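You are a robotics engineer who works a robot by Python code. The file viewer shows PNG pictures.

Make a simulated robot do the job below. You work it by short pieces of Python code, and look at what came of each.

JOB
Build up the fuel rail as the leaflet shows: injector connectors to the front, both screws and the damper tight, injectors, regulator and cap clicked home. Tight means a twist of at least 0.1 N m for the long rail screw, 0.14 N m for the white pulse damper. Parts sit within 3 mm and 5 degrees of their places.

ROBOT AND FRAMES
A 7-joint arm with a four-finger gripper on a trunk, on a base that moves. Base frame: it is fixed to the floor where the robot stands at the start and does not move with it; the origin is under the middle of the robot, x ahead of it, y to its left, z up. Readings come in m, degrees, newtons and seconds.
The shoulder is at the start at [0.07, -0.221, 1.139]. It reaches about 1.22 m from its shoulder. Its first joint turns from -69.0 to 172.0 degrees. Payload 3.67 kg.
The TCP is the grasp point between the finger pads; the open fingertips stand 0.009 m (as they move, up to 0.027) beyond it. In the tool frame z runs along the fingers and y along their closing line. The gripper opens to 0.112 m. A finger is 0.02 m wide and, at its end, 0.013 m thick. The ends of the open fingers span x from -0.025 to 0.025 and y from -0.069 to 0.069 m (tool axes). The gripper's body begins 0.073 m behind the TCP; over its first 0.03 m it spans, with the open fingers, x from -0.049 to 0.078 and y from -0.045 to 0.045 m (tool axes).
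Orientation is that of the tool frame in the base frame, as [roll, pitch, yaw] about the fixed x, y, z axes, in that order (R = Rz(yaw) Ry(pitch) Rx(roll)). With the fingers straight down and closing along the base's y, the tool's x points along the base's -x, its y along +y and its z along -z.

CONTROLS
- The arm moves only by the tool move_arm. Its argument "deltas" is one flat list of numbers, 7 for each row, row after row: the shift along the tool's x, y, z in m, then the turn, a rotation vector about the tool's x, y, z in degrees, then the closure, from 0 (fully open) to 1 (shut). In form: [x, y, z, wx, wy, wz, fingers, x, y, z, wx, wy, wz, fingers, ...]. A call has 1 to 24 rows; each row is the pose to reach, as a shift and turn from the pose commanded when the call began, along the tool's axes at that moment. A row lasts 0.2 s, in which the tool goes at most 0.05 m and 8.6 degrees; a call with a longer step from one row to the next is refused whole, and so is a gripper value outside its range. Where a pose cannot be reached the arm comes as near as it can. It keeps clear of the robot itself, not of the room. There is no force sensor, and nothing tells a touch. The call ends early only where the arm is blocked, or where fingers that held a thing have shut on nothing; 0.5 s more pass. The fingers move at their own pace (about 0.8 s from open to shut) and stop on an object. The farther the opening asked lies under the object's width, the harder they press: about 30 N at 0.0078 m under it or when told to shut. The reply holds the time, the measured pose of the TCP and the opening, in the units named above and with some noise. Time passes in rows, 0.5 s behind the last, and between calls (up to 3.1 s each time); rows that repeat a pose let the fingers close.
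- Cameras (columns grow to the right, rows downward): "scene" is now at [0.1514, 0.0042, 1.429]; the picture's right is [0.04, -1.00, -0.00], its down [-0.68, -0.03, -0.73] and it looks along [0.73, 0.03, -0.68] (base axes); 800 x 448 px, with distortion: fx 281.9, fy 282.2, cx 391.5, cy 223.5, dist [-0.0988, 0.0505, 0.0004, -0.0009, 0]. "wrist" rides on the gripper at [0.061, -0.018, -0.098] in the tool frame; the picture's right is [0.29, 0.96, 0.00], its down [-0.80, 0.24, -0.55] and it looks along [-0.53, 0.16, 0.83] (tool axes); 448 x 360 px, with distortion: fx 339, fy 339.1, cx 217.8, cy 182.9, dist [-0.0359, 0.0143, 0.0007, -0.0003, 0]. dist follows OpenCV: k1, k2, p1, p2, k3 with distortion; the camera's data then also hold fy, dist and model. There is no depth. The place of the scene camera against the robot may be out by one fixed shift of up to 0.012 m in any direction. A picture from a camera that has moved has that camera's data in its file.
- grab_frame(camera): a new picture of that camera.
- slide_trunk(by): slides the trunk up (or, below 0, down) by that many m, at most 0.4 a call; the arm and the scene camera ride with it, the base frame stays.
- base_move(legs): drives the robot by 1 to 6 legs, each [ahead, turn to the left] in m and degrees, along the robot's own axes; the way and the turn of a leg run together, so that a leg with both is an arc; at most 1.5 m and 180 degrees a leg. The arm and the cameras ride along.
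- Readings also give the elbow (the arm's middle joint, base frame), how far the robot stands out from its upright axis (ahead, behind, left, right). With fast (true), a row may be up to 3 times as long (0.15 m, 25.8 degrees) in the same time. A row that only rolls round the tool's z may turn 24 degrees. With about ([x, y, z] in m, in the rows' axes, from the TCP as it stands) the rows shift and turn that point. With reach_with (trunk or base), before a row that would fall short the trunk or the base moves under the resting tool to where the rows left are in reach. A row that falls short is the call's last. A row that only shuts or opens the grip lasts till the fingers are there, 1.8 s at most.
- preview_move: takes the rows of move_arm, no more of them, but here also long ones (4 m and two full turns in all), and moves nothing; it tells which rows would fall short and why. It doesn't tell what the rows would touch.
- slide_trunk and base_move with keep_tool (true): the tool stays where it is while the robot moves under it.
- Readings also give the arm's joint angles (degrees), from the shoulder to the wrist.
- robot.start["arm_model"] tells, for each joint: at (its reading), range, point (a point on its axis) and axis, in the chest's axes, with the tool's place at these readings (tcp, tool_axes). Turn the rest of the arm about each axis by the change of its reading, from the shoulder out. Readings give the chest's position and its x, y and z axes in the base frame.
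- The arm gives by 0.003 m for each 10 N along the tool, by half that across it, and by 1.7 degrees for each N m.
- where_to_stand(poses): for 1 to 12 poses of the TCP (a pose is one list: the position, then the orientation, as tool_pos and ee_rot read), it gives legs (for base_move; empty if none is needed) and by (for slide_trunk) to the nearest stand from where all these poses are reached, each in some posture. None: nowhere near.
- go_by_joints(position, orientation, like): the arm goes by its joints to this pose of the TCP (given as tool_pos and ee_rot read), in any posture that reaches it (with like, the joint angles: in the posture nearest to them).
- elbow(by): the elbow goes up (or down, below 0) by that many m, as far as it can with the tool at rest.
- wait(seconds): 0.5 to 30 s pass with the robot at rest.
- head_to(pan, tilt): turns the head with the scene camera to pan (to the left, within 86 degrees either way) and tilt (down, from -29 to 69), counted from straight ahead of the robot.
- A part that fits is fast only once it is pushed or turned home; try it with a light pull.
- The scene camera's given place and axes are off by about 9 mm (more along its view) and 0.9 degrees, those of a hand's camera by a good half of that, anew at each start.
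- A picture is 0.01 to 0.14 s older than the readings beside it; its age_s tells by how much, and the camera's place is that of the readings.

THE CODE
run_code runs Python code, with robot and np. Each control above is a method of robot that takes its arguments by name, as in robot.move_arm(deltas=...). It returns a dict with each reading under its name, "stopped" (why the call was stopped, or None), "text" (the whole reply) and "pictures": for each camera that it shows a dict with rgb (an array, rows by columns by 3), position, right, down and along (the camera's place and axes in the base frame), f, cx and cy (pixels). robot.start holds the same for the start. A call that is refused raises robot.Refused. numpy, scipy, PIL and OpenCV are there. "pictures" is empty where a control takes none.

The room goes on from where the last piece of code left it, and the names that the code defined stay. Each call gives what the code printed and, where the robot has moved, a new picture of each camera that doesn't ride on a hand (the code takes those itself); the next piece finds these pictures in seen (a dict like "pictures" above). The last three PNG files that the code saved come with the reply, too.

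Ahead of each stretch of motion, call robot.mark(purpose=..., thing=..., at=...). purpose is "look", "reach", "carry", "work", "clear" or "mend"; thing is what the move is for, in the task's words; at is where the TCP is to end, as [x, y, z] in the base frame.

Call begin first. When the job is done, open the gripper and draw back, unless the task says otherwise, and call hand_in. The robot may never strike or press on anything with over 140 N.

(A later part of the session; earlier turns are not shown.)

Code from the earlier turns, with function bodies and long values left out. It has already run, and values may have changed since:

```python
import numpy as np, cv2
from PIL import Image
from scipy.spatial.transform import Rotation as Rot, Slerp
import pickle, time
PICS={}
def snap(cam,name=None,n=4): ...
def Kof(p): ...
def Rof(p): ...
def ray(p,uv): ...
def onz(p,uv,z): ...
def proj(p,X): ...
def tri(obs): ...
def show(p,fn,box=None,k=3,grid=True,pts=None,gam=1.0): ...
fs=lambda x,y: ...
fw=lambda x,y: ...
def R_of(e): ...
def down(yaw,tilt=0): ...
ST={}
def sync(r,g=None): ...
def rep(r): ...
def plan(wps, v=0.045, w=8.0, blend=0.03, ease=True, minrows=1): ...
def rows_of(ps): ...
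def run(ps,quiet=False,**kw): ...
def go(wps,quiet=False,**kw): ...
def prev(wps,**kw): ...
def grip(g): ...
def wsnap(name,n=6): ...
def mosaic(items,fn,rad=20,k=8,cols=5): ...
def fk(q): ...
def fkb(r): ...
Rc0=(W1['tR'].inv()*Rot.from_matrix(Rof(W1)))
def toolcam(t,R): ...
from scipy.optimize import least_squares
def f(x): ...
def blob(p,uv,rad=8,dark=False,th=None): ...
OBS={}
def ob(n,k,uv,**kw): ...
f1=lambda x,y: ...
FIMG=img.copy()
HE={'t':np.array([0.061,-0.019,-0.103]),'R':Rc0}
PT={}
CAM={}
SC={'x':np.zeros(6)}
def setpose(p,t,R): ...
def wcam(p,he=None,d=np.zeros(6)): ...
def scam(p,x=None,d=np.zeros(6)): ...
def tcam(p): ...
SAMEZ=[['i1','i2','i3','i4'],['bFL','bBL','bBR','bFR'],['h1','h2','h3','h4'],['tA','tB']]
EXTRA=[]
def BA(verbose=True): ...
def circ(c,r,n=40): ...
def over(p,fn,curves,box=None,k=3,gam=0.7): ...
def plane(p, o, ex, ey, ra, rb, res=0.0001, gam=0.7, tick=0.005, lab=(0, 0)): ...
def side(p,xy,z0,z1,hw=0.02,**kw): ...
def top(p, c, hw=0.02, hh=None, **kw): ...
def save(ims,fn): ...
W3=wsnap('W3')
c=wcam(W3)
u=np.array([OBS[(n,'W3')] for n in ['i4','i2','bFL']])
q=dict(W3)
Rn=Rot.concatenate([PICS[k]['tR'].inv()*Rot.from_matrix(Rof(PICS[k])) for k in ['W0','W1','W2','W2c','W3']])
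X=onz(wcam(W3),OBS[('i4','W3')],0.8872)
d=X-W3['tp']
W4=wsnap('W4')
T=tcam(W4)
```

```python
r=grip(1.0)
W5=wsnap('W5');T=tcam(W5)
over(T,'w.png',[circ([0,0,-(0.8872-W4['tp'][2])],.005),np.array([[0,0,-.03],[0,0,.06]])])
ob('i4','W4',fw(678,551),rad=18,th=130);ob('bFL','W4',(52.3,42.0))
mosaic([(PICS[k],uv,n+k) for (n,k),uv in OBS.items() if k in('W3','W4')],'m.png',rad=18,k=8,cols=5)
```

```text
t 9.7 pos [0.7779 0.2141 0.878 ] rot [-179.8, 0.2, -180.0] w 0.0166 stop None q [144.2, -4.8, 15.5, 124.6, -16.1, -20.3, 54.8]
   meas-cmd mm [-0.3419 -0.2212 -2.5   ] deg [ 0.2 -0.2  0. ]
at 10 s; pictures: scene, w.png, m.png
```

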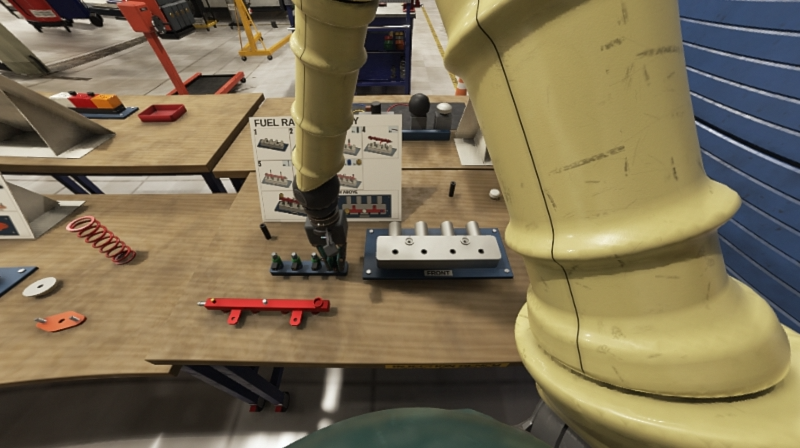

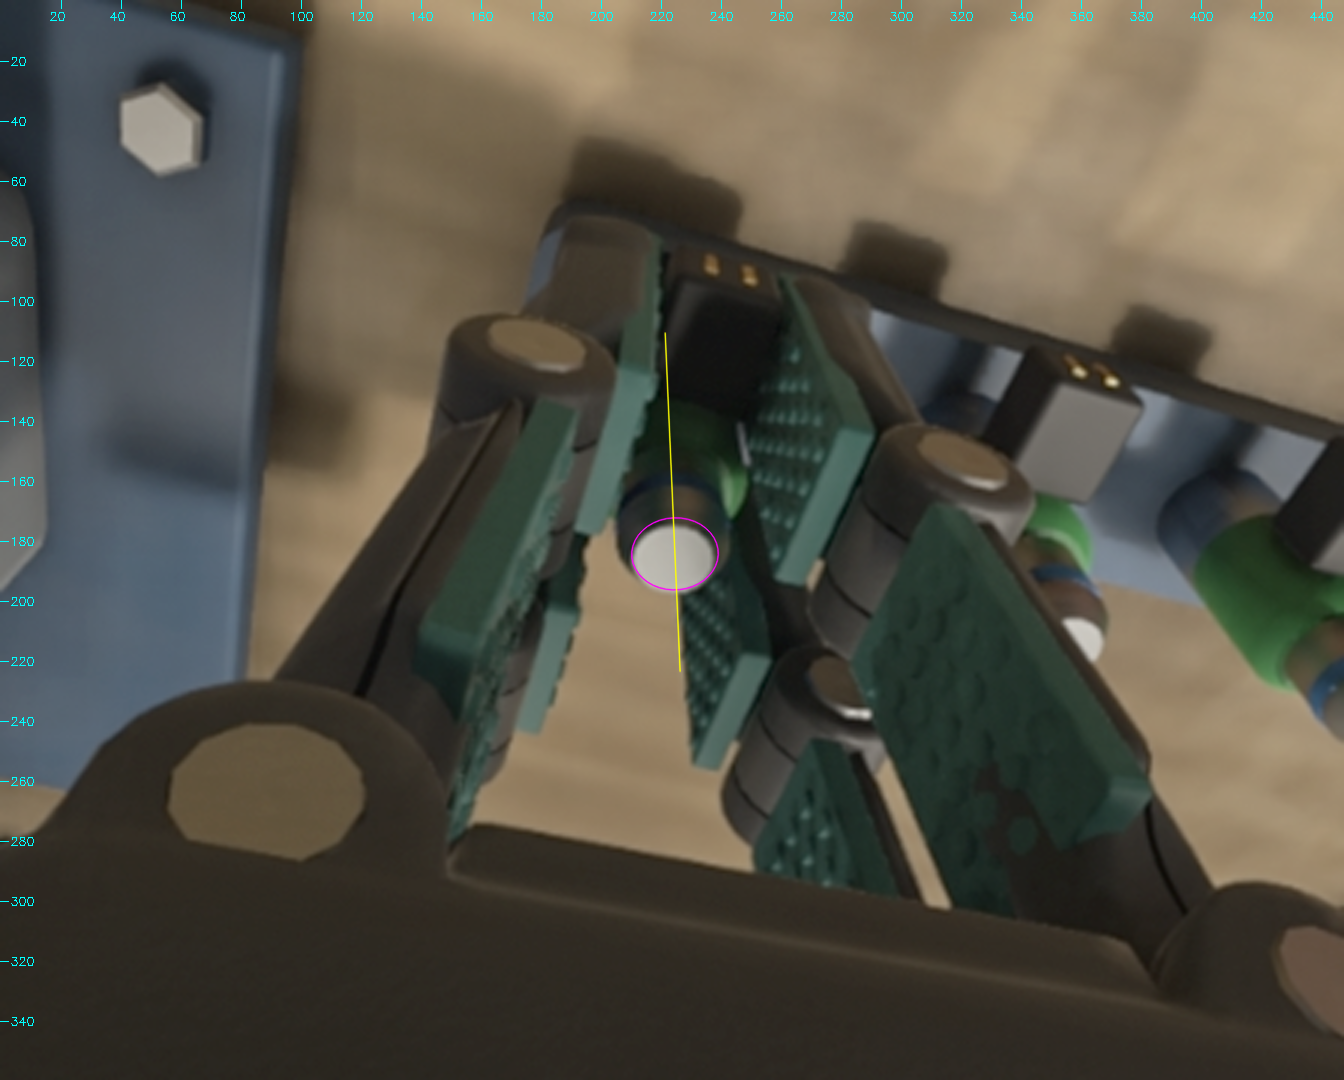

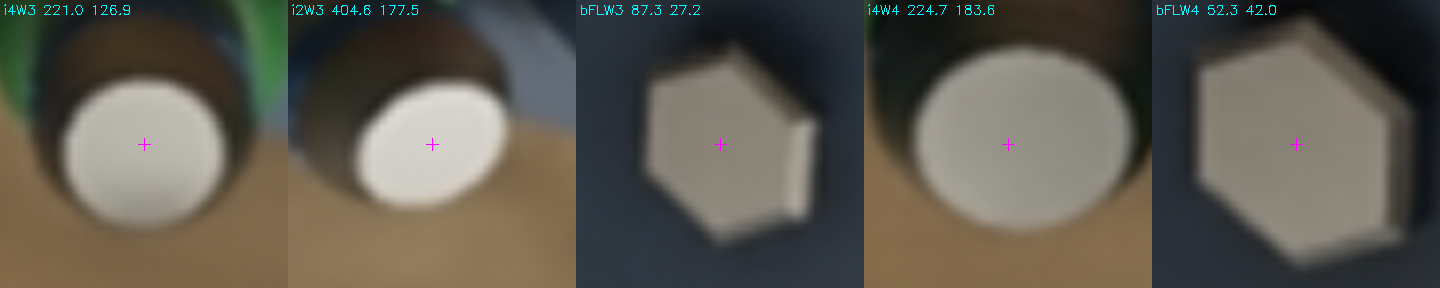

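```python
print(W4['position'],W4['along'],W5['position'],W5['along'])
from scipy import ndimage as ni
def fitc(c,X,r,span=0.002,sign=0,arc=None,it=2,ch=None,n=72):
    # fit a level circle near X (height fixed) to edges; sign +1: brighter outside
    X=np.array(X,float);im=c['rgb'].astype(float);g=im.mean(2) if ch is None else im@np.array(ch,float)
    g=ni.spline_filter(g)
    for _ in range(it):
        pts=[];rs=np.linspace(max(r-span,2e-4),r+span,61)
        for a in np.radians(np.linspace(*(arc or (0,355)),n)):
            e=np.array([np.cos(a),np.sin(a),0]);uv=proj(c,X+rs[:,None]*e)
            if uv.min()<0 or uv[:,0].max()>g.shape[1]-1 or uv[:,1].max()>g.shape[0]-1: continue
            v=np.gradient(ni.map_coordinates(g,[uv[:,1],uv[:,0]],prefilter=False));v=np.abs(v) if sign==0 else v*sign
            j=v.argmax()
            if 0<j<60: pts.append((X+rs[j]*e)[:2])
        pts=np.array(pts)
        s=least_squares(lambda x:(np.linalg.norm(pts-x[:2],axis=1)-x[2])*1000,[X[0],X[1],r],loss='cauchy',f_scale=0.15,x_scale=1e-3)
        X[:2]=s.x[:2];r=s.x[2];span*=0.6
    return X,r,np.mean(np.abs(s.fun)<0.25)*len(pts)/n
def obc(n,k,r,uv=None,z=None,**kw):
    c=wcam(PICS[k]);z=PT[n][2] if z is None else z
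    if uv is None: uv=OBS.get((n,k),None)
    X=onz(c,uv,z) if uv is not None else PT[n]
    X,r,q=fitc(c,X,r,**kw);OBS[(n,k)]=proj(c,X);print(n,k,OBS[(n,k)],X,'r %.4f q %.2f'%(r,q));return X
for n,k in [('i4','W3'),('i2','W3'),('i4','W4'),('i4','W2c')]: obc(n,k,.0047,sign=-1,span=.0015)
ob('bFL','W3',(87.2,27.9));ob('bFL','W4',(52.1,42.7))
robot.mark(purpose='carry',thing='injector',at=[0.7995,-0.1478,0.90])
r=go([(ST['p']+[0,0,0.075],None,None,0.025),([0.79,-0.02,0.965],None,None)],blend=0.03)
W6=wsnap('W6');c=wcam(W6)
over(c,'w.png',[PT[n] for n in ['h1','h2','h3','h4']])
```

```text
[0.7222 0.1956 0.9749] [ 0.5277  0.1564 -0.8349] [0.7202 0.194  0.9753] [ 0.5349  0.157  -0.8302]
i4 W3 [220.9573 128.0784] [0.7796 0.2136 0.8872] r 0.0046 q 1.00
i2 W3 [404.5569 177.5823] [0.779  0.3136 0.8872] r 0.0047 q 1.00
i4 W4 [226.5567 183.0927] [0.7796 0.2137 0.8872] r 0.0046 q 1.00
i4 W2c [237.6235 102.9469] [0.7776 0.215  0.8872] r 0.0045 q 1.00
t 12.0 pos [ 0.791  -0.0224  0.961 ] rot [-180.0, -0.2, -180.0] w 0.0166 stop None q [161.4, 14.0, -4.7, 137.3, -28.2, -25.5, 41.1]
   meas-cmd mm [ 1.  -2.4 -4. ] deg [ 0.   0.2 -0. ]
at 12 s; pictures: scene, w.png
```

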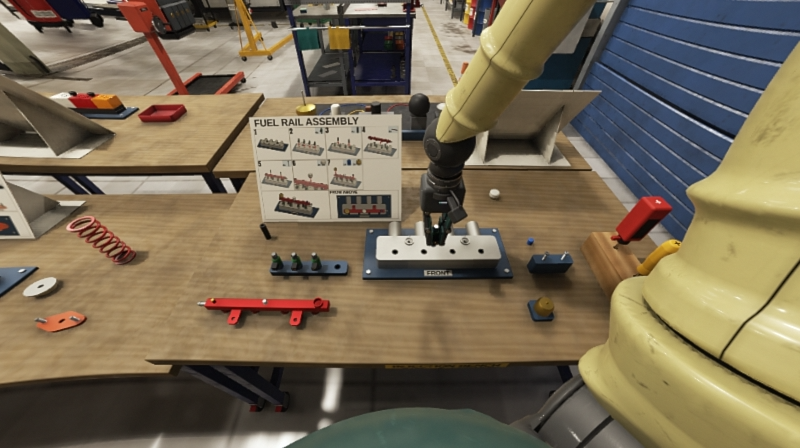

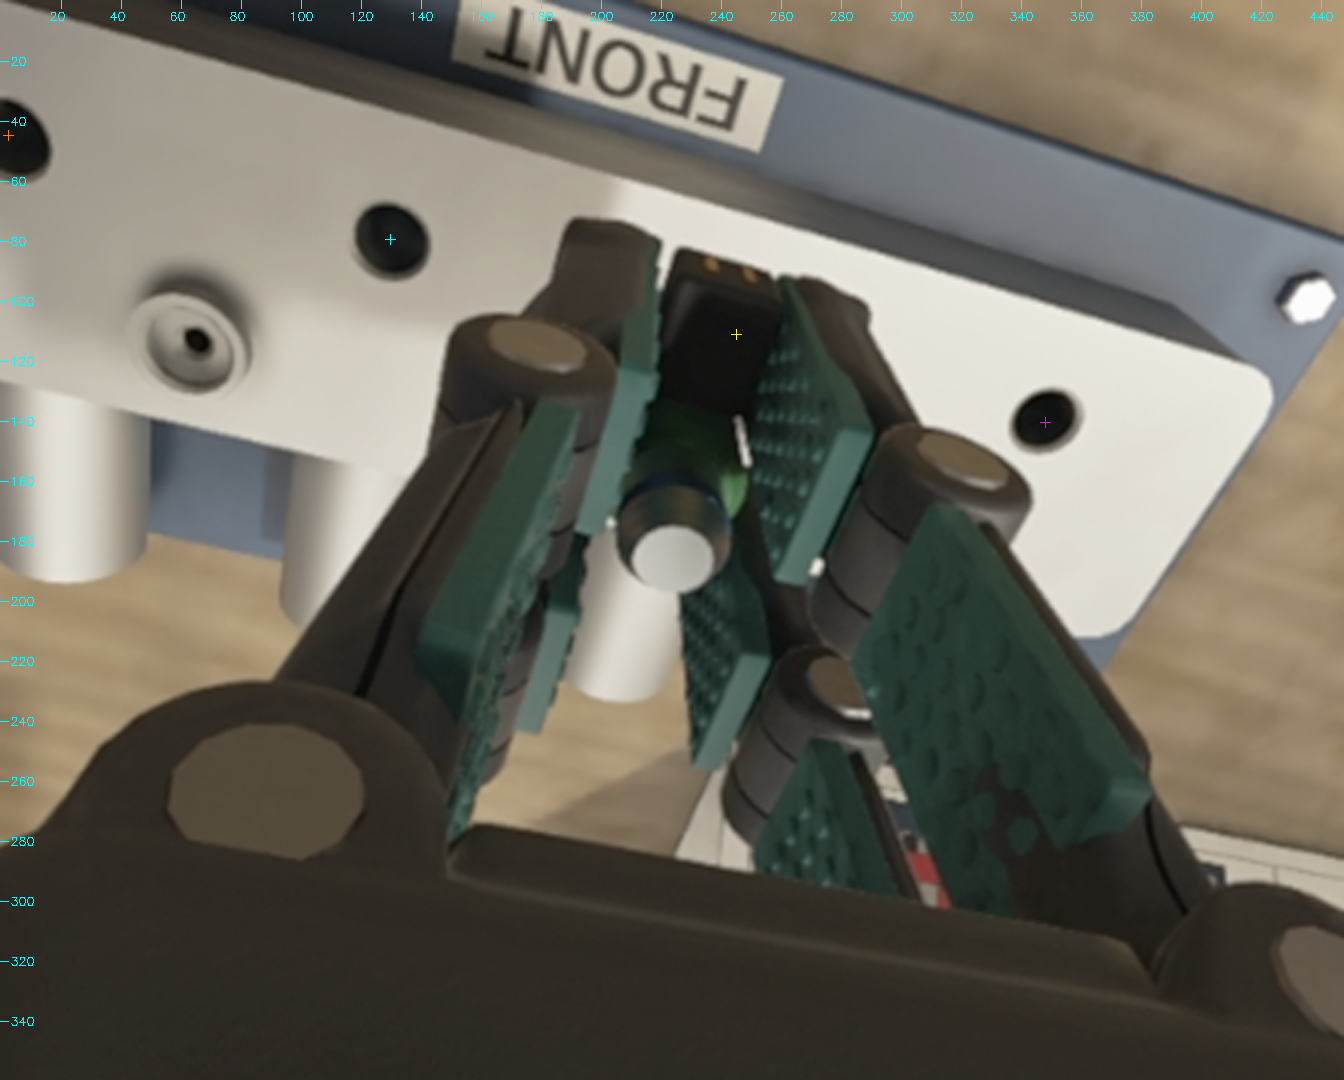

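```python
for X in [PT['bFL'],PT['i3'],[0.93,0.15,0.82]]: print(proj(wcam(W5),X)-proj(wcam(W4),X))
def ecc(p,q,box):
    x0,y0,x1,y1=box;g=lambda p:cv2.cvtColor(p['rgb'][y0:y1,x0:x1],cv2.COLOR_RGB2GRAY).astype(np.float32)
    c,M=cv2.findTransformECC(g(p),g(q),np.eye(2,3,dtype=np.float32),cv2.MOTION_TRANSLATION);return M[:,2],round(c,3)
print(ecc(W4,W5,(25,15,80,70)),ecc(W4,W5,(385,150,448,250)),ecc(W4,W5,(0,170,25,272)))
print('held',ecc(W5,W6,(208,170,240,200)))
for n in ['h1','h3']: obc(n,'W6',.0072,sign=1,span=.002)
obc('h4','W6',.0072,sign=1,span=.002)
c=wcam(W6)
save([top(c,PT['h1'],.015),top(c,PT['h3'],.015),top(c,PT['h4'],.015),top(c,[0.8315,-0.1118,0.8675],.02)],'a.png')
S2=snap('scene','S2',8);show(S2,'s.png',(390,190,490,270),12,gam=.6)
```

```text
[-2.7942  4.2737]
[-5.4397  4.0956]
[-0.577   0.0828]
(array([-0.0446,  1.0269], dtype=float32), 0.999) (array([-0.7804,  1.1704], dtype=float32), 0.951) (array([0.3006, 0.1461], dtype=float32), 0.935)
held (array([0.0801, 0.0525], dtype=float32), 0.948)
h1 W6 [348.1632 140.3162] [0.7993 0.0682 0.8675] r 0.0080 q 0.76
h3 W6 [130.0708  80.5657] [ 0.8002 -0.0754  0.8675] r 0.0076 q 0.75
h4 W6 [ 2.2983 46.4601] [ 0.8006 -0.1478  0.8675] r 0.0078 q 0.56
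at 12 s; pictures: a.png, s.png
```

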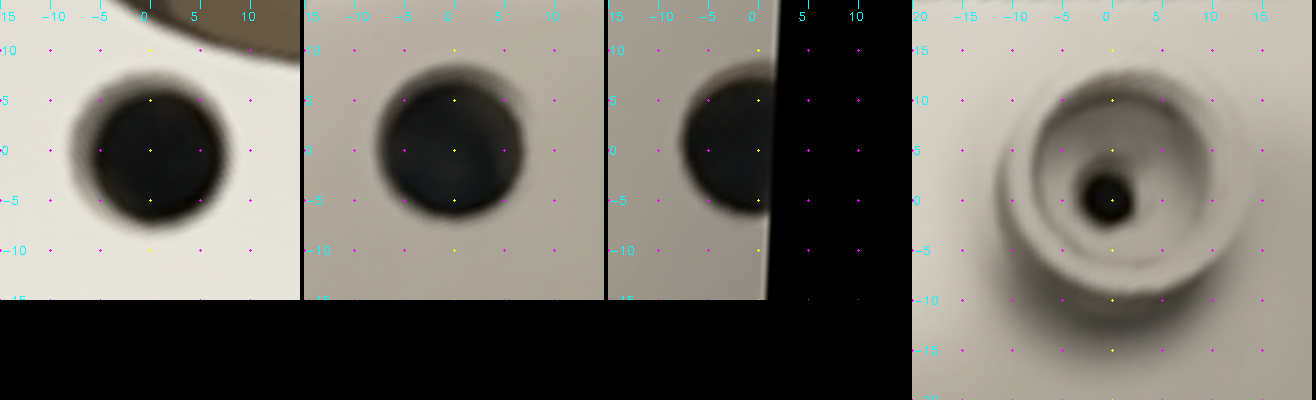

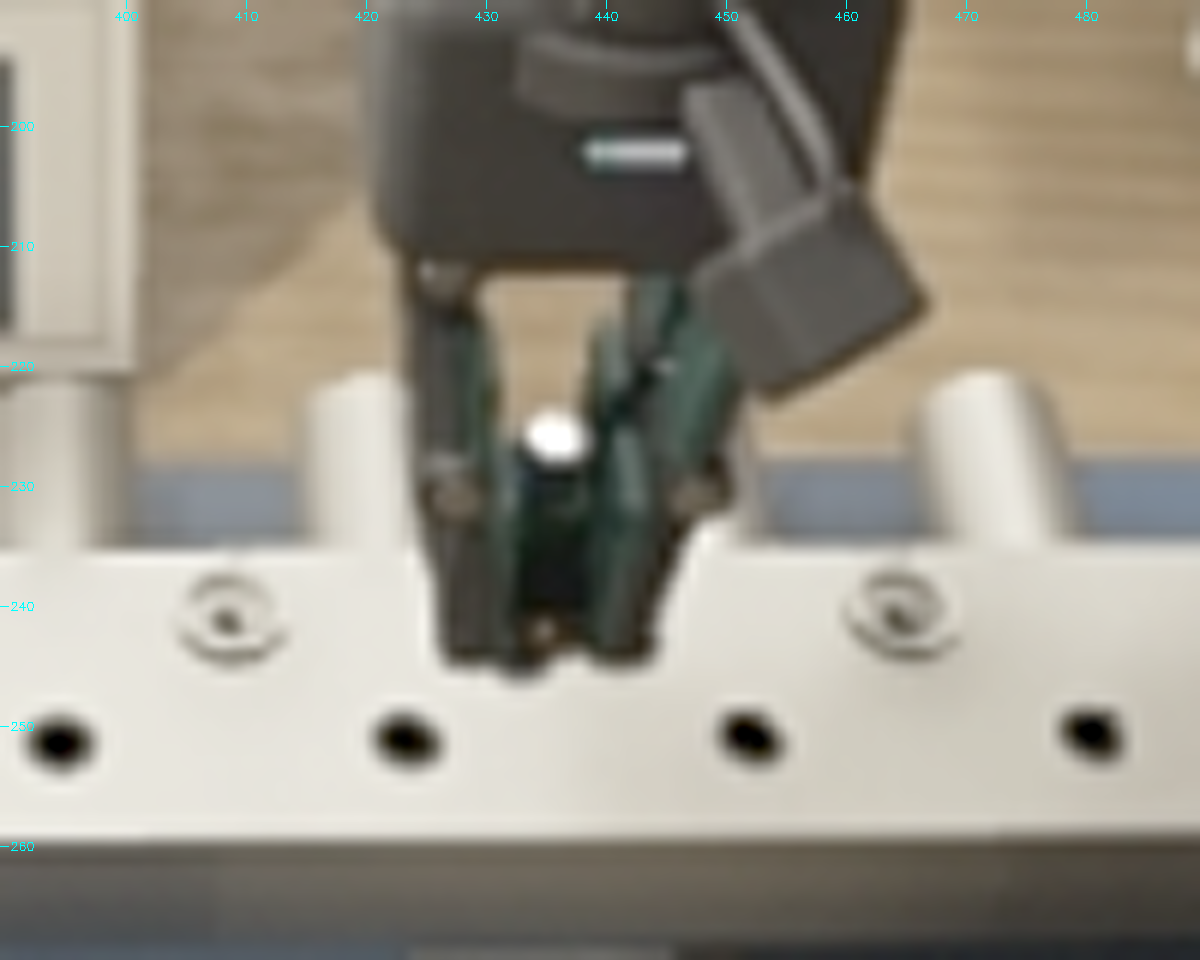

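```python
OBS[('h3','W6')]=proj(c,[0.80032,-0.07575,0.8675]);OBS[('h4','W6')]=proj(c,[0.8007,-0.1479,0.8675])
ob('bFL','W6',fw(1308,299),rad=11)
def wcam(p,he=None,d=np.zeros(6)):
    he=he or HE;dR=Rot.from_rotvec(d[3:]);R=dR*p['tR'];wv=p['tR'].apply([0,0,0.22]);t=p['tp']+d[:3]+dR.apply(wv)-wv
    c=setpose(p,t+R.apply(he['t']),R*he['R']);c['ep']=t;c['eR']=R;return c
import inspect
SP,SR=0.0008,np.radians(.17)
def BA(verbose=True,only=None):
    from collections import Counter
    from scipy.sparse import lil_matrix
    cnt=Counter(n for n,k in OBS);names=sorted(n for n in cnt if cnt[n]>=2);views=sorted({k for n,k in OBS if n in names})
    cam0=lambda k: wcam(PICS[k]) if k[0]=='W' else scam(PICS[k])
    X0=np.array([PT[n] if n in PT else tri([(cam0(k),uv) for (m,k),uv in OBS.items() if m==n])[0] for n in names])
    ix={k:[names.index(n) for (n,kk) in OBS if kk==k and n in names] for k in views};uvs={k:np.array([uv for (n,kk),uv in OBS.items() if kk==k and n in names]) for k in views}
    t0=np.array([0.0595,-0.019,-0.097]);nv=len(views)
    def un(x):
        he={'t':t0+x[:3]*.004,'R':Rot.from_rotvec(x[3:6]*np.radians(.5))*Rc0};sx=np.r_[x[6:9]*.009,x[9:12]*np.radians(.9)]
        D=x[16:16+6*nv].reshape(nv,6);X=X0+x[16+6*nv:].reshape(-1,3)*.001
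        cams={k:(wcam(PICS[k],he,np.r_[D[i,:3]*SP,D[i,3:]*SR]) if k[0]=='W' else scam(PICS[k],sx,np.r_[D[i,:3]*.001,D[i,3:]*np.radians(.1)])) for i,k in enumerate(views)}
        return he,sx,cams,X
    def fo(x):
        zt=.009+x[12]*.001;h=.056+x[13]*.0005;a=.025+x[14]*.0005;b=.005+x[15]*.0005
        return np.array([[xx,s*h,zt] for s in(-1,1) for xx in(a,b,-b,-a)])
    def f(x):
        he,sx,cams,X=un(x);res=[x[:16+6*nv]]
        res.append((proj(toolcam(he['t'],he['R']),fo(x))-FIMG).ravel()/.8)
        for k in views: res.append((proj(cams[k],X[ix[k]])-uvs[k]).ravel()/.3)
        for g in SAMEZ:
            z=np.array([X[names.index(n),2] for n in g if n in names])
            if len(z)>1: res.append((z-z.mean())/.0001)
        for e in EXTRA: res.append(e(he,dict(zip(names,X))))
        return np.concatenate(res)
    s=least_squares(f,np.zeros(16+6*nv+3*len(names)),loss='soft_l1',f_scale=2,max_nfev=12);he,sx,cams,X=un(s.x)
    HE.update(he);SC['x']=sx;CAM.update(cams);PT.update(zip(names,X));sd=np.sqrt(np.diag(np.linalg.inv(s.jac.T@s.jac)))
    print('HE',he['t'],'sd',sd[:3]*4,'rot',s.x[3:6]*.5,'sd',sd[3:6]*.5,'scene',sx,'fing',s.x[12:16])
    if verbose:
        for i,k in enumerate(views):
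            c=cams[k];print(k,'rms %.2f'%np.sqrt(np.mean((proj(c,X[ix[k]])-uvs[k])**2)),*(('est-read',((c['ep']-c['tp'])*1e3).round(1),'est-cmd',((c['ep']-c['cp'])*1e3).round(1),(c['eR']*c['cR'].inv()).as_rotvec(degrees=True).round(2)) if 'cp' in c else ()))
        for i,n in enumerate(names):
            if only is None or n in only: print(n,X[i],sd[16+6*nv+3*i:19+6*nv+3*i].round(1))
def proj(p,X):
    Xc=(np.atleast_2d(np.array(X,float))-p['position'])@np.array([p['right'],p['down'],p['along']]).T
    x=Xc[:,0]/Xc[:,2];y=Xc[:,1]/Xc[:,2];r2=x*x+y*y;k1,k2,p1,p2,_=p['dist'];d=1+k1*r2+k2*r2*r2
    return np.c_[p['f']*(x*d+2*p1*x*y+p2*(r2+2*x*x))+p['cx'],p['fy']*(y*d+p1*(r2+2*y*y)+2*p2*x*y)+p['cy']].squeeze()
EXTRA[:]=[lambda he,P:np.r_[P['h1']-2*P['h2']+P['h3'],P['h2']-2*P['h3']+P['h4']]/.00005]
r=go([([0.8003,-0.1475,0.938],None,None)],v=0.035)
W7=wsnap('W7');c=wcam(W7)
over(c,'w.png',[PT[n] for n in ['h2','h3','h4','bFR','bBR']])
```

```text
t 13.5 pos [ 0.8011 -0.1477  0.9371] rot [-180.0, -0.1, -180.0] w 0.0166 stop None q [163.8, 21.5, -20.7, 137.9, -36.7, -23.1, 32.2]
   meas-cmd mm [ 0.8 -0.2 -0.9] deg [ 0.   0.1 -0. ]
at 14 s; pictures: scene, w.png
```

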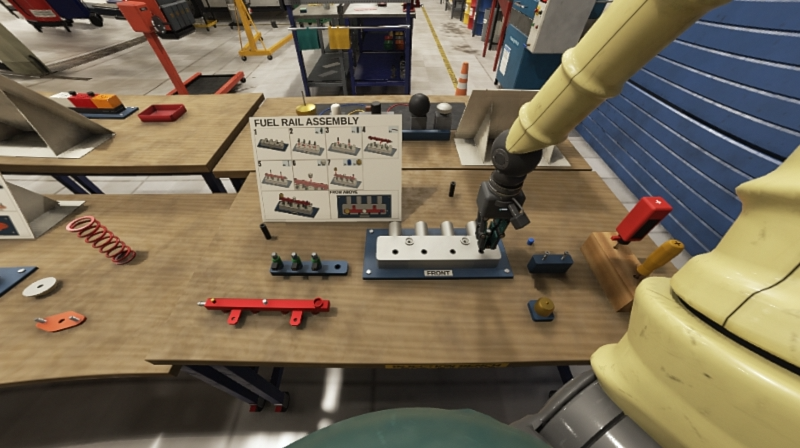

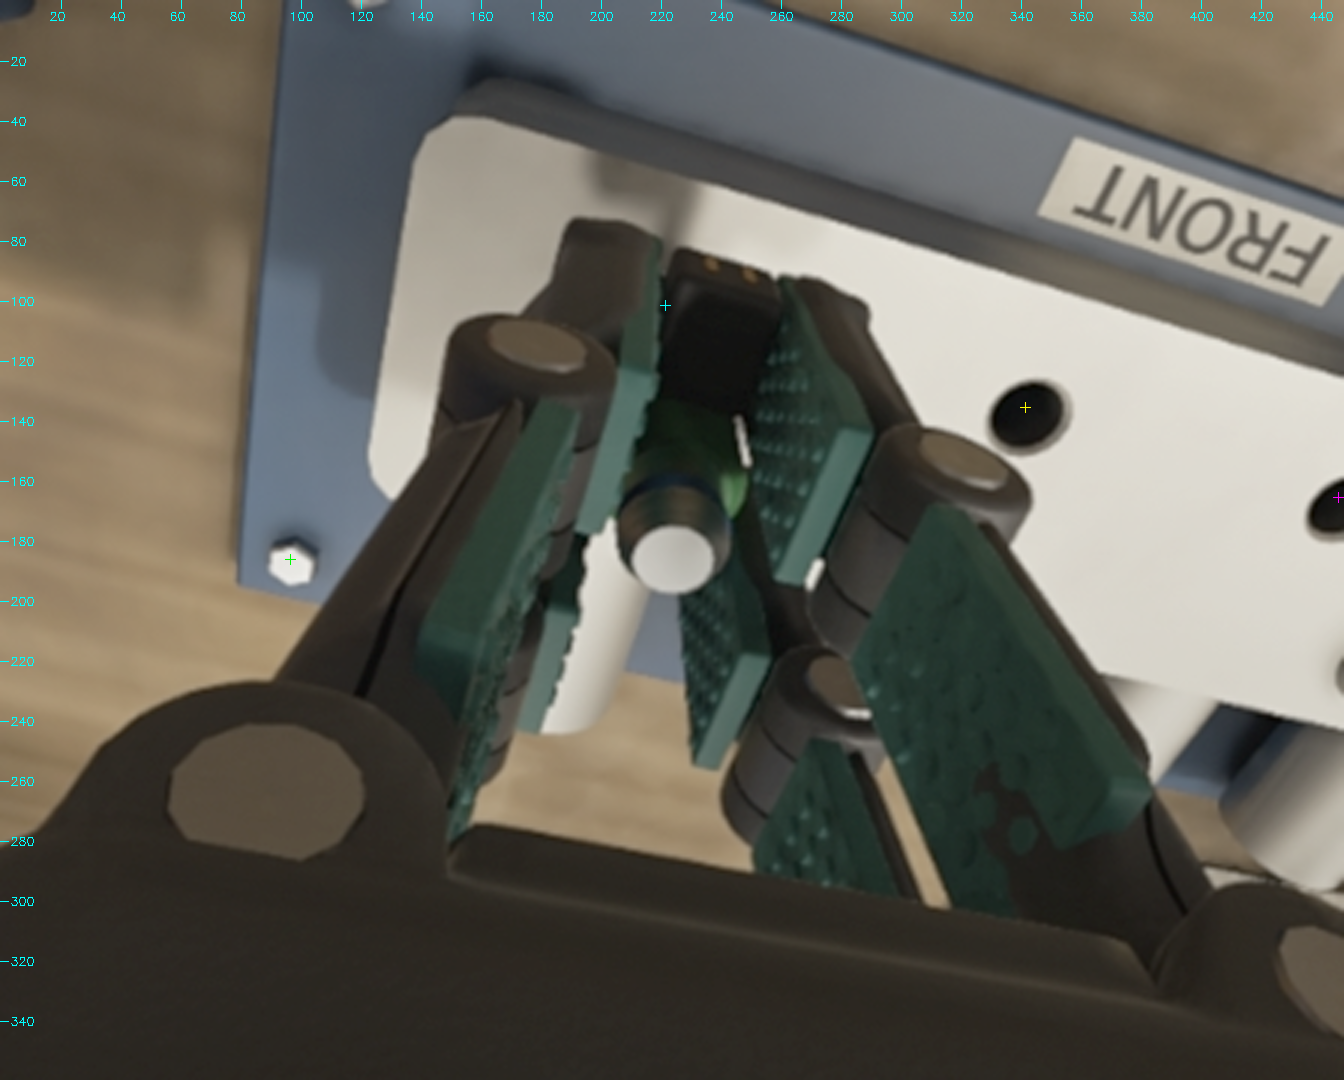

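```python
M0=np.array([0.7998,-0.0398,0.8675])
a=top(wcam(W6),M0,.19,.07,res=.00022,tick=.01);b=top(wcam(W7),M0,.19,.07,res=.00022,tick=.01)
Image.fromarray(np.vstack([a,b])).save('a.png')
for k,uvs in [('W6',[(783,77),(759,153),(452,58)]),('W7',[(1073,136),(1037,214),(1324,307)])]:
    for uv in uvs: print(k,onz(wcam(PICS[k]),fw(*uv),0.829)-M0)
print(tri([(wcam(W6),fw(759,153)),(wcam(W7),fw(1324,307))]),tri([(wcam(W6),fw(452,58)),(wcam(W7),fw(1037,214))]))
```

```text
W6 [-0.0459  0.0345 -0.0385]
W6 [-0.0294  0.0348 -0.0385]
W6 [-0.0295 -0.0351 -0.0385]
W7 [-0.0445 -0.0345 -0.0385]
W7 [-0.0283 -0.0341 -0.0385]
W7 [-0.0286  0.0376 -0.0385]
(array([ 0.7701, -0.0057,  0.8335]), array([0.0005, 0.0005])) (array([ 0.7706, -0.0747,  0.8306]), array([0.0006, 0.0006]))
at 14 s; pictures: a.png
```

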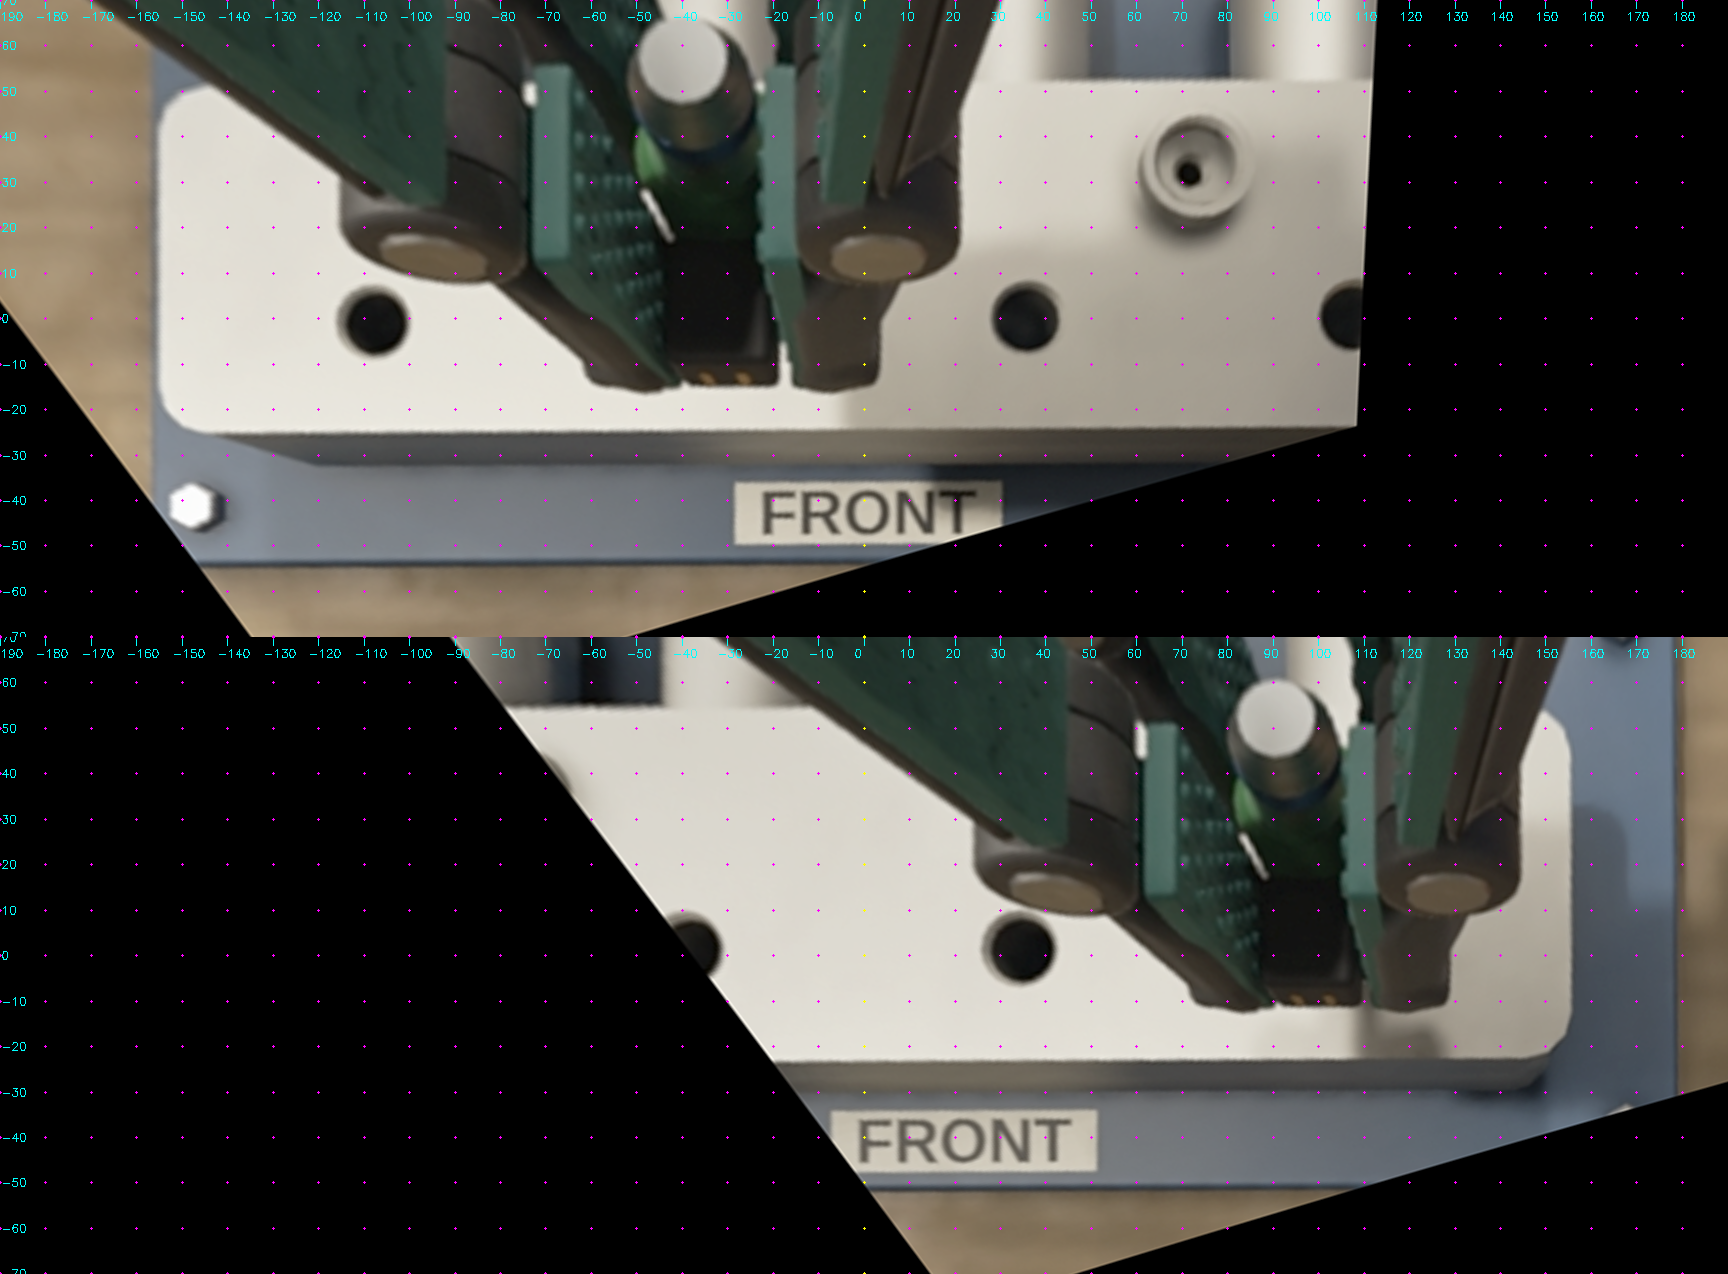

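```python
MP=dict(x=0.7998,y=-0.0398,z=0.8675,th=0.003,xf=-0.024,xb=0.0525,ye=0.1555,pit=0.072,rh=0.008,l0=-0.0453,l1=-0.029,ly=0.035,lz=-0.037,b0=-0.036,b1=0.099,by=0.175,bz=-0.034)
def M2W(X,m=None):
    m=m or MP;X=np.array(X,float);c,s=np.cos(m['th']),np.sin(m['th'])
    return np.stack([m['x']+c*X[...,0]-s*X[...,1],m['y']+s*X[...,0]+c*X[...,1],m['z']+X[...,2]],-1)
def mpts(m=None):
    m=m or MP;d={'h%d'%(i+1):[0,(1.5-i)*m['pit'],0] for i in range(4)}
    d.update(bFL=[m['b0'],m['by'],m['bz']],bFR=[m['b0'],-m['by'],m['bz']],bBL=[m['b1'],m['by'],m['bz']],bBR=[m['b1'],-m['by'],m['bz']])
    return {k:M2W(v,m) for k,v in d.items()}
def medges(m=None):
    m=m or MP;P=[];N=[];G=[]
    def line(a,b,n,k,g): P.append(np.linspace(a,b,k));N.append(np.tile(n,(k,1)));G.extend([g]*k)
    line([m['xf'],-.14,0],[m['xf'],.14,0],[-1,0,0],71,'f');line([m['xb'],-.14,0],[m['xb'],.14,0],[1,0,0],71,'b')
    for s in(1,-1):
        line([-.01,s*m['ye'],0],[.04,s*m['ye'],0],[0,s,0],16,'e');line([-.043,s*m['ly'],m['lz']],[-.031,s*m['ly'],m['lz']],[0,s,0],6,'l')
    line([m['l0'],-.032,m['lz']],[m['l0'],.032,m['lz']],[-1,0,0],12,'l');line([m['l1'],-.032,m['lz']],[m['l1'],.032,m['lz']],[1,0,0],12,'l')
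    a=np.linspace(0,2*np.pi,20,endpoint=False);e=np.c_[np.cos(a),np.sin(a),0*a]
    for i in range(4): P.append([0,(1.5-i)*m['pit'],0]+m['rh']*e);N.append(-e);G.extend(['h%d'%(i+1)]*20)
    P=np.vstack(P);N=np.vstack(N).astype(float);Tn=np.c_[-N[:,1],N[:,0],0*N[:,0]]
    return M2W(P,m),M2W(P+N*1e-4,m),M2W(P+Tn*1e-4,m),np.array(G)
FILLED=[]
def findedges(c,rng,skip=(),mask=None):
    P,Pn,Pt,G=medges();front=(P-c['position'])@c['along']>0.03
    u=proj(c,P);t=proj(c,Pt)-u;n=np.c_[t[:,1],-t[:,0]];n/=np.linalg.norm(n,axis=1)[:,None];n*=np.sign(np.sum(n*(proj(c,Pn)-u),1))[:,None]
    im=c['rgb'].astype(np.float32);s=np.arange(-rng-3,rng+3.01,.25);idx=[];uv=[];H,W=im.shape[:2]
    for i in np.where(front&(u[:,0]>5)&(u[:,0]<W-6)&(u[:,1]>5)&(u[:,1]<H-6))[0]:
        if G[i] in skip or (mask is not None and mask[int(u[i,1]),int(u[i,0])]): continue
        q=(u[i]+s[:,None]*n[i]).astype(np.float32);col=cv2.remap(im,q[None,:,0],q[None,:,1],cv2.INTER_CUBIC,borderMode=cv2.BORDER_REPLICATE)[0]
        g=-ni.gaussian_filter1d(col.mean(1),1.5,order=1)*4
        pk=[j for j in range(12,len(s)-12) if g[j]>=g[j-1] and g[j]>g[j+1] and g[j]>10 and col[j-7].mean()>85 and col[j-7,2]>0.72*col[j-7,0] and col[j-7,0]>0.93*col[j-7,1]]
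        if not pk: continue
        j=pk[0] if G[i][0]=='h' else min(pk,key=lambda j:abs(s[j])-g[j]/40)
        ds=.25*.5*(g[j-1]-g[j+1])/(g[j-1]-2*g[j]+g[j+1]);idx.append(i);uv.append(u[i]+(s[j]+ds)*n[i])
    return np.array(idx,int),np.array(uv).reshape(-1,2),n[idx]
EDG={}
def locate(k,skip=None,fn=None,mask=None,quiet=False):
    p=PICS[k];d=np.zeros(6);P=medges()[0];skip=FILLED if skip is None else skip;sc=np.r_[[SP]*3,[SR]*3]
    for rng,fs_ in((7,3),(4,1.5),(2,1)):
        idx,uv,n=findedges(wcam(p,None,d*sc),rng,skip,mask)
        f=lambda x:np.r_[x,np.sum((proj(wcam(p,None,x*sc),P[idx])-uv)*n,1)/.4]
        def loss(z):
            r=np.array([np.log1p(z),1/(1+z),-1/(1+z)**2]);r[0,:6]=z[:6];r[1,:6]=1;r[2,:6]=0;return r
        s=least_squares(f,d,loss=loss,f_scale=fs_);d=s.x
    e=s.fun[6:]*.4;ok=np.abs(e)<0.9;c=wcam(p,None,d*sc);CAM[k]=c;EDG[k]=(idx[ok],uv[ok],n[ok])
    if not quiet: print(k,'n',ok.sum(),'/',len(ok),dict(zip(*[a.tolist() for a in np.unique(medges()[3][idx[ok]],return_counts=True)])),'rms %.2f'%np.sqrt(np.mean(e[ok]**2)),'TCP',c['ep'],'rot',c['eR'].as_euler('xyz',degrees=True).round(2),'est-read',((c['ep']-c['tp'])*1e3).round(1),*(('est-cmd',((c['ep']-c['cp'])*1e3).round(1)) if 'cp' in c else ()))
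    if fn: show(p,fn,pts=uv[ok])
    return c
SAMEZ=[['i1','i2','i3','i4'],['tA','tB']];EXTRA=[]
def BA(eviews,verbose=True):
    from collections import Counter
    mk=list(MP);mn=list(mpts());m0=np.array([MP[k] for k in mk])
    cnt=Counter(n for n,k in OBS);names=sorted(n for n in cnt if cnt[n]>=2 and n not in mn);alln=names+mn
    views=sorted({k for n,k in OBS if n in alln}|set(eviews))
    cam0=lambda k: CAM[k] if k in CAM else (wcam(PICS[k]) if k[0]=='W' else scam(PICS[k]))
    X0=np.array([PT[n] if n in PT else tri([(cam0(k),uv) for (m,k),uv in OBS.items() if m==n])[0] for n in names])
    ix={k:[alln.index(n) for (n,kk) in OBS if kk==k and n in alln] for k in views};uvs={k:np.array([uv for (n,kk),uv in OBS.items() if kk==k and n in alln]) for k in views}
    t0=np.array([0.0595,-0.019,-0.097]);nv=len(views);o1=16+6*nv;o2=o1+len(mk)
    def un(x):
        he={'t':t0+x[:3]*.004,'R':Rot.from_rotvec(x[3:6]*np.radians(.5))*Rc0};sx=np.r_[x[6:9]*.009,x[9:12]*np.radians(.9)]
        D=x[16:o1].reshape(nv,6);m=dict(zip(mk,m0+x[o1:o2]*.001));X=np.vstack([X0+x[o2:].reshape(-1,3)*.001,list(mpts(m).values())])
        cams={k:(wcam(PICS[k],he,np.r_[D[i,:3]*SP,D[i,3:]*SR]) if k[0]=='W' else scam(PICS[k],sx,np.r_[D[i,:3]*.001,D[i,3:]*np.radians(.1)])) for i,k in enumerate(views)}
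        return he,sx,cams,X,m
    def fo(x):
        zt=.009+x[12]*.001;h=.056+x[13]*.0005;a=.025+x[14]*.0005;b=.005+x[15]*.0005
        return np.array([[xx,s*h,zt] for s in(-1,1) for xx in(a,b,-b,-a)])
    def f(x):
        he,sx,cams,X,m=un(x);res=[x[:o1],x[o1:o2]/20];P=medges(m)[0]
        res.append((proj(toolcam(he['t'],he['R']),fo(x))-FIMG).ravel()/.8)
        for k in views:
            if ix[k]: res.append((proj(cams[k],X[ix[k]])-uvs[k]).ravel()/.3)
        for k in eviews:
            idx,uv,n=EDG[k];res.append(np.sum((proj(cams[k],P[idx])-uv)*n,1)/.6)
        for g in SAMEZ:
            z=np.array([X[alln.index(n),2] for n in g if n in names])
            if len(z)>1: res.append((z-z.mean())/.0001)
        for e in EXTRA: res.append(e(he,dict(zip(alln,X)),m))
        return np.concatenate(res)
    s=least_squares(f,np.zeros(o2+3*len(names)),loss='soft_l1',f_scale=2,max_nfev=10);he,sx,cams,X,m=un(s.x)
    HE.update(he);SC['x']=sx;CAM.update(cams);PT.update(zip(alln,X));MP.update(m);sd=np.sqrt(np.diag(np.linalg.inv(s.jac.T@s.jac)))
    print('HE',he['t'],'sd',sd[:3]*4,'rot',s.x[3:6]*.5,'sd',sd[3:6]*.5,'scene',sx,'fing',s.x[12:16]);print({k:round(float(v),4) for k,v in m.items()})
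    if verbose:
        for i,k in enumerate(views):
            c=cams[k];print(k,'rms %.2f'%(np.sqrt(np.mean((proj(c,X[ix[k]])-uvs[k])**2)) if ix[k] else 0),*(('est-read',((c['ep']-c['tp'])*1e3).round(1),'est-cmd',((c['ep']-c['cp'])*1e3).round(1),(c['eR']*c['cR'].inv()).as_rotvec(degrees=True).round(2)) if 'cp' in c else ()))
        for i,n in enumerate(names): print(n,X[i],sd[o2+3*i:o2+3+3*i].round(1))
ob('bBR','W7',fw(292,567),rad=11,th=170)
t=time.time()
for it in range(2):
    for k in ['W0','W2c','W3','W6','W7']: locate(k,fn='w.png' if k=='W7' else None,quiet=it==0)
    BA(['W0','W2c','W3','W6','W7'],it==1)
print(time.time()-t,PT['h4'],CAM['W7']['ep'])
```

```text
HE [ 0.0623 -0.0202 -0.1052] sd [0.6467 0.5163 1.4675] rot [-0.2381  0.1164  0.5084] sd [0.1097 0.181  0.1276] scene [-0.0021 -0.0064  0.0021  0.0088 -0.005   0.0072] fing [ 0.3045 -0.1606 -0.0531  0.0069]
{'x': 0.7999, 'y': -0.0395, 'z': 0.8675, 'th': 0.0031, 'xf': -0.0242, 'xb': 0.0524, 'ye': 0.155, 'pit': 0.0716, 'rh': 0.008, 'l0': -0.0453, 'l1': -0.0292, 'ly': 0.0349, 'lz': -0.0371, 'b0': -0.0356, 'b1': 0.0991, 'by': 0.1749, 'bz': -0.0339}
W0 n 66 / 73 {'b': 19, 'e': 16, 'f': 18, 'h1': 13} rms 0.26 TCP [0.5258 0.1785 1.1833] rot [179.95  -0.04 179.92] est-read [ 0.2  0.2 -0.3]
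W2c n 28 / 30 {'e': 16, 'f': 10, 'h1': 2} rms 0.11 TCP [0.7695 0.2001 0.9928] rot [-179.96    0.11  179.96] est-read [ 0.8 -0.3  0.1] est-cmd [-0.5  0.1  2.8]
W3 n 16 / 16 {'e': 16} rms 0.10 TCP [0.7785 0.2146 0.9275] rot [-179.91   -0.29 -179.93] est-read [ 0.   0.8 -0.2] est-cmd [ 0.7 -0.1 -2.5]
W6 n 152 / 160 {'b': 15, 'e': 16, 'f': 60, 'h1': 17, 'h3': 13, 'h4': 9, 'l': 22} rms 0.29 TCP [ 0.7912 -0.0226  0.9619] rot [179.94  -0.02 179.9 ] est-read [ 0.2 -0.2  0.9] est-cmd [ 1.2 -2.6 -3.1]
W7 n 111 / 118 {'b': 13, 'e': 16, 'f': 35, 'h2': 7, 'h3': 18, 'l': 22} rms 0.19 TCP [ 0.8009 -0.1481  0.9354] rot [-179.96   -0.11  179.94] est-read [-0.2 -0.4 -1.7] est-cmd [ 0.6 -0.6 -2.6]
HE [ 0.0622 -0.0201 -0.1052] sd [0.6467 0.5274 1.4761] rot [-0.2252  0.1153  0.5089] sd [0.1086 0.1797 0.1255] scene [-0.0021 -0.0066  0.0026  0.0087 -0.0052  0.0068] fing [ 0.3403 -0.176  -0.067   0.0089]
{'x': 0.8, 'y': -0.0394, 'z': 0.8676, 'th': 0.0033, 'xf': -0.0243, 'xb': 0.0522, 'ye': 0.1548, 'pit': 0.0715, 'rh': 0.0079, 'l0': -0.0454, 'l1': -0.0294, 'ly': 0.0348, 'lz': -0.0371, 'b0': -0.0353, 'b1': 0.0991, 'by': 0.1748, 'bz': -0.0339}
S0 rms 0.24
S1 rms 0.19
W0 rms 0.18
W1 rms 0.26
W2c rms 0.48 est-read [ 0.5 -0.4  0.2] est-cmd [-0.8 -0.   2.9] [-0.06 -0.07  0.01]
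W3 rms 0.58 est-read [-0.5  0.7 -0.1] est-cmd [ 0.2 -0.2 -2.4] [-0.11  0.36  0.1 ]
W4 rms 0.33 est-read [-0.2  0.2 -0. ] est-cmd [ 1.7 -1.  -2.5] [-0.17  0.33  0.09]
W6 rms 0.88 est-read [0.4 0.  0.4] est-cmd [ 1.4 -2.4 -3.6] [ 0.02  0.14 -0.05]
W7 rms 0.34 est-read [-0.4 -0.3 -0.4] est-cmd [ 0.4 -0.5 -1.3] [-0.05  0.15 -0.01]
i1 [0.7773 0.3645 0.887 ] [1.1 0.9 1.7]
i2 [0.7776 0.3145 0.887 ] [1.  0.9 1.7]
i3 [0.7777 0.2649 0.8871] [0.9 0.8 1.7]
i4 [0.778  0.2147 0.8871] [0.9 0.7 1.7]
nip [0.6653 0.362  0.8623] [1.1 1.  2.1]
s1 [0.8862 0.4331 0.8709] [2.  1.3 2.5]
tA [0.633  0.2899 0.8377] [1.1 1.  2.2]
tB [0.6328 0.4335 0.8377] [1.2 1.3 2.2]
3.3196301460266113 [ 0.8004 -0.1466  0.8676] [ 0.8007 -0.148   0.9367]
at 14 s; pictures: w.png
```

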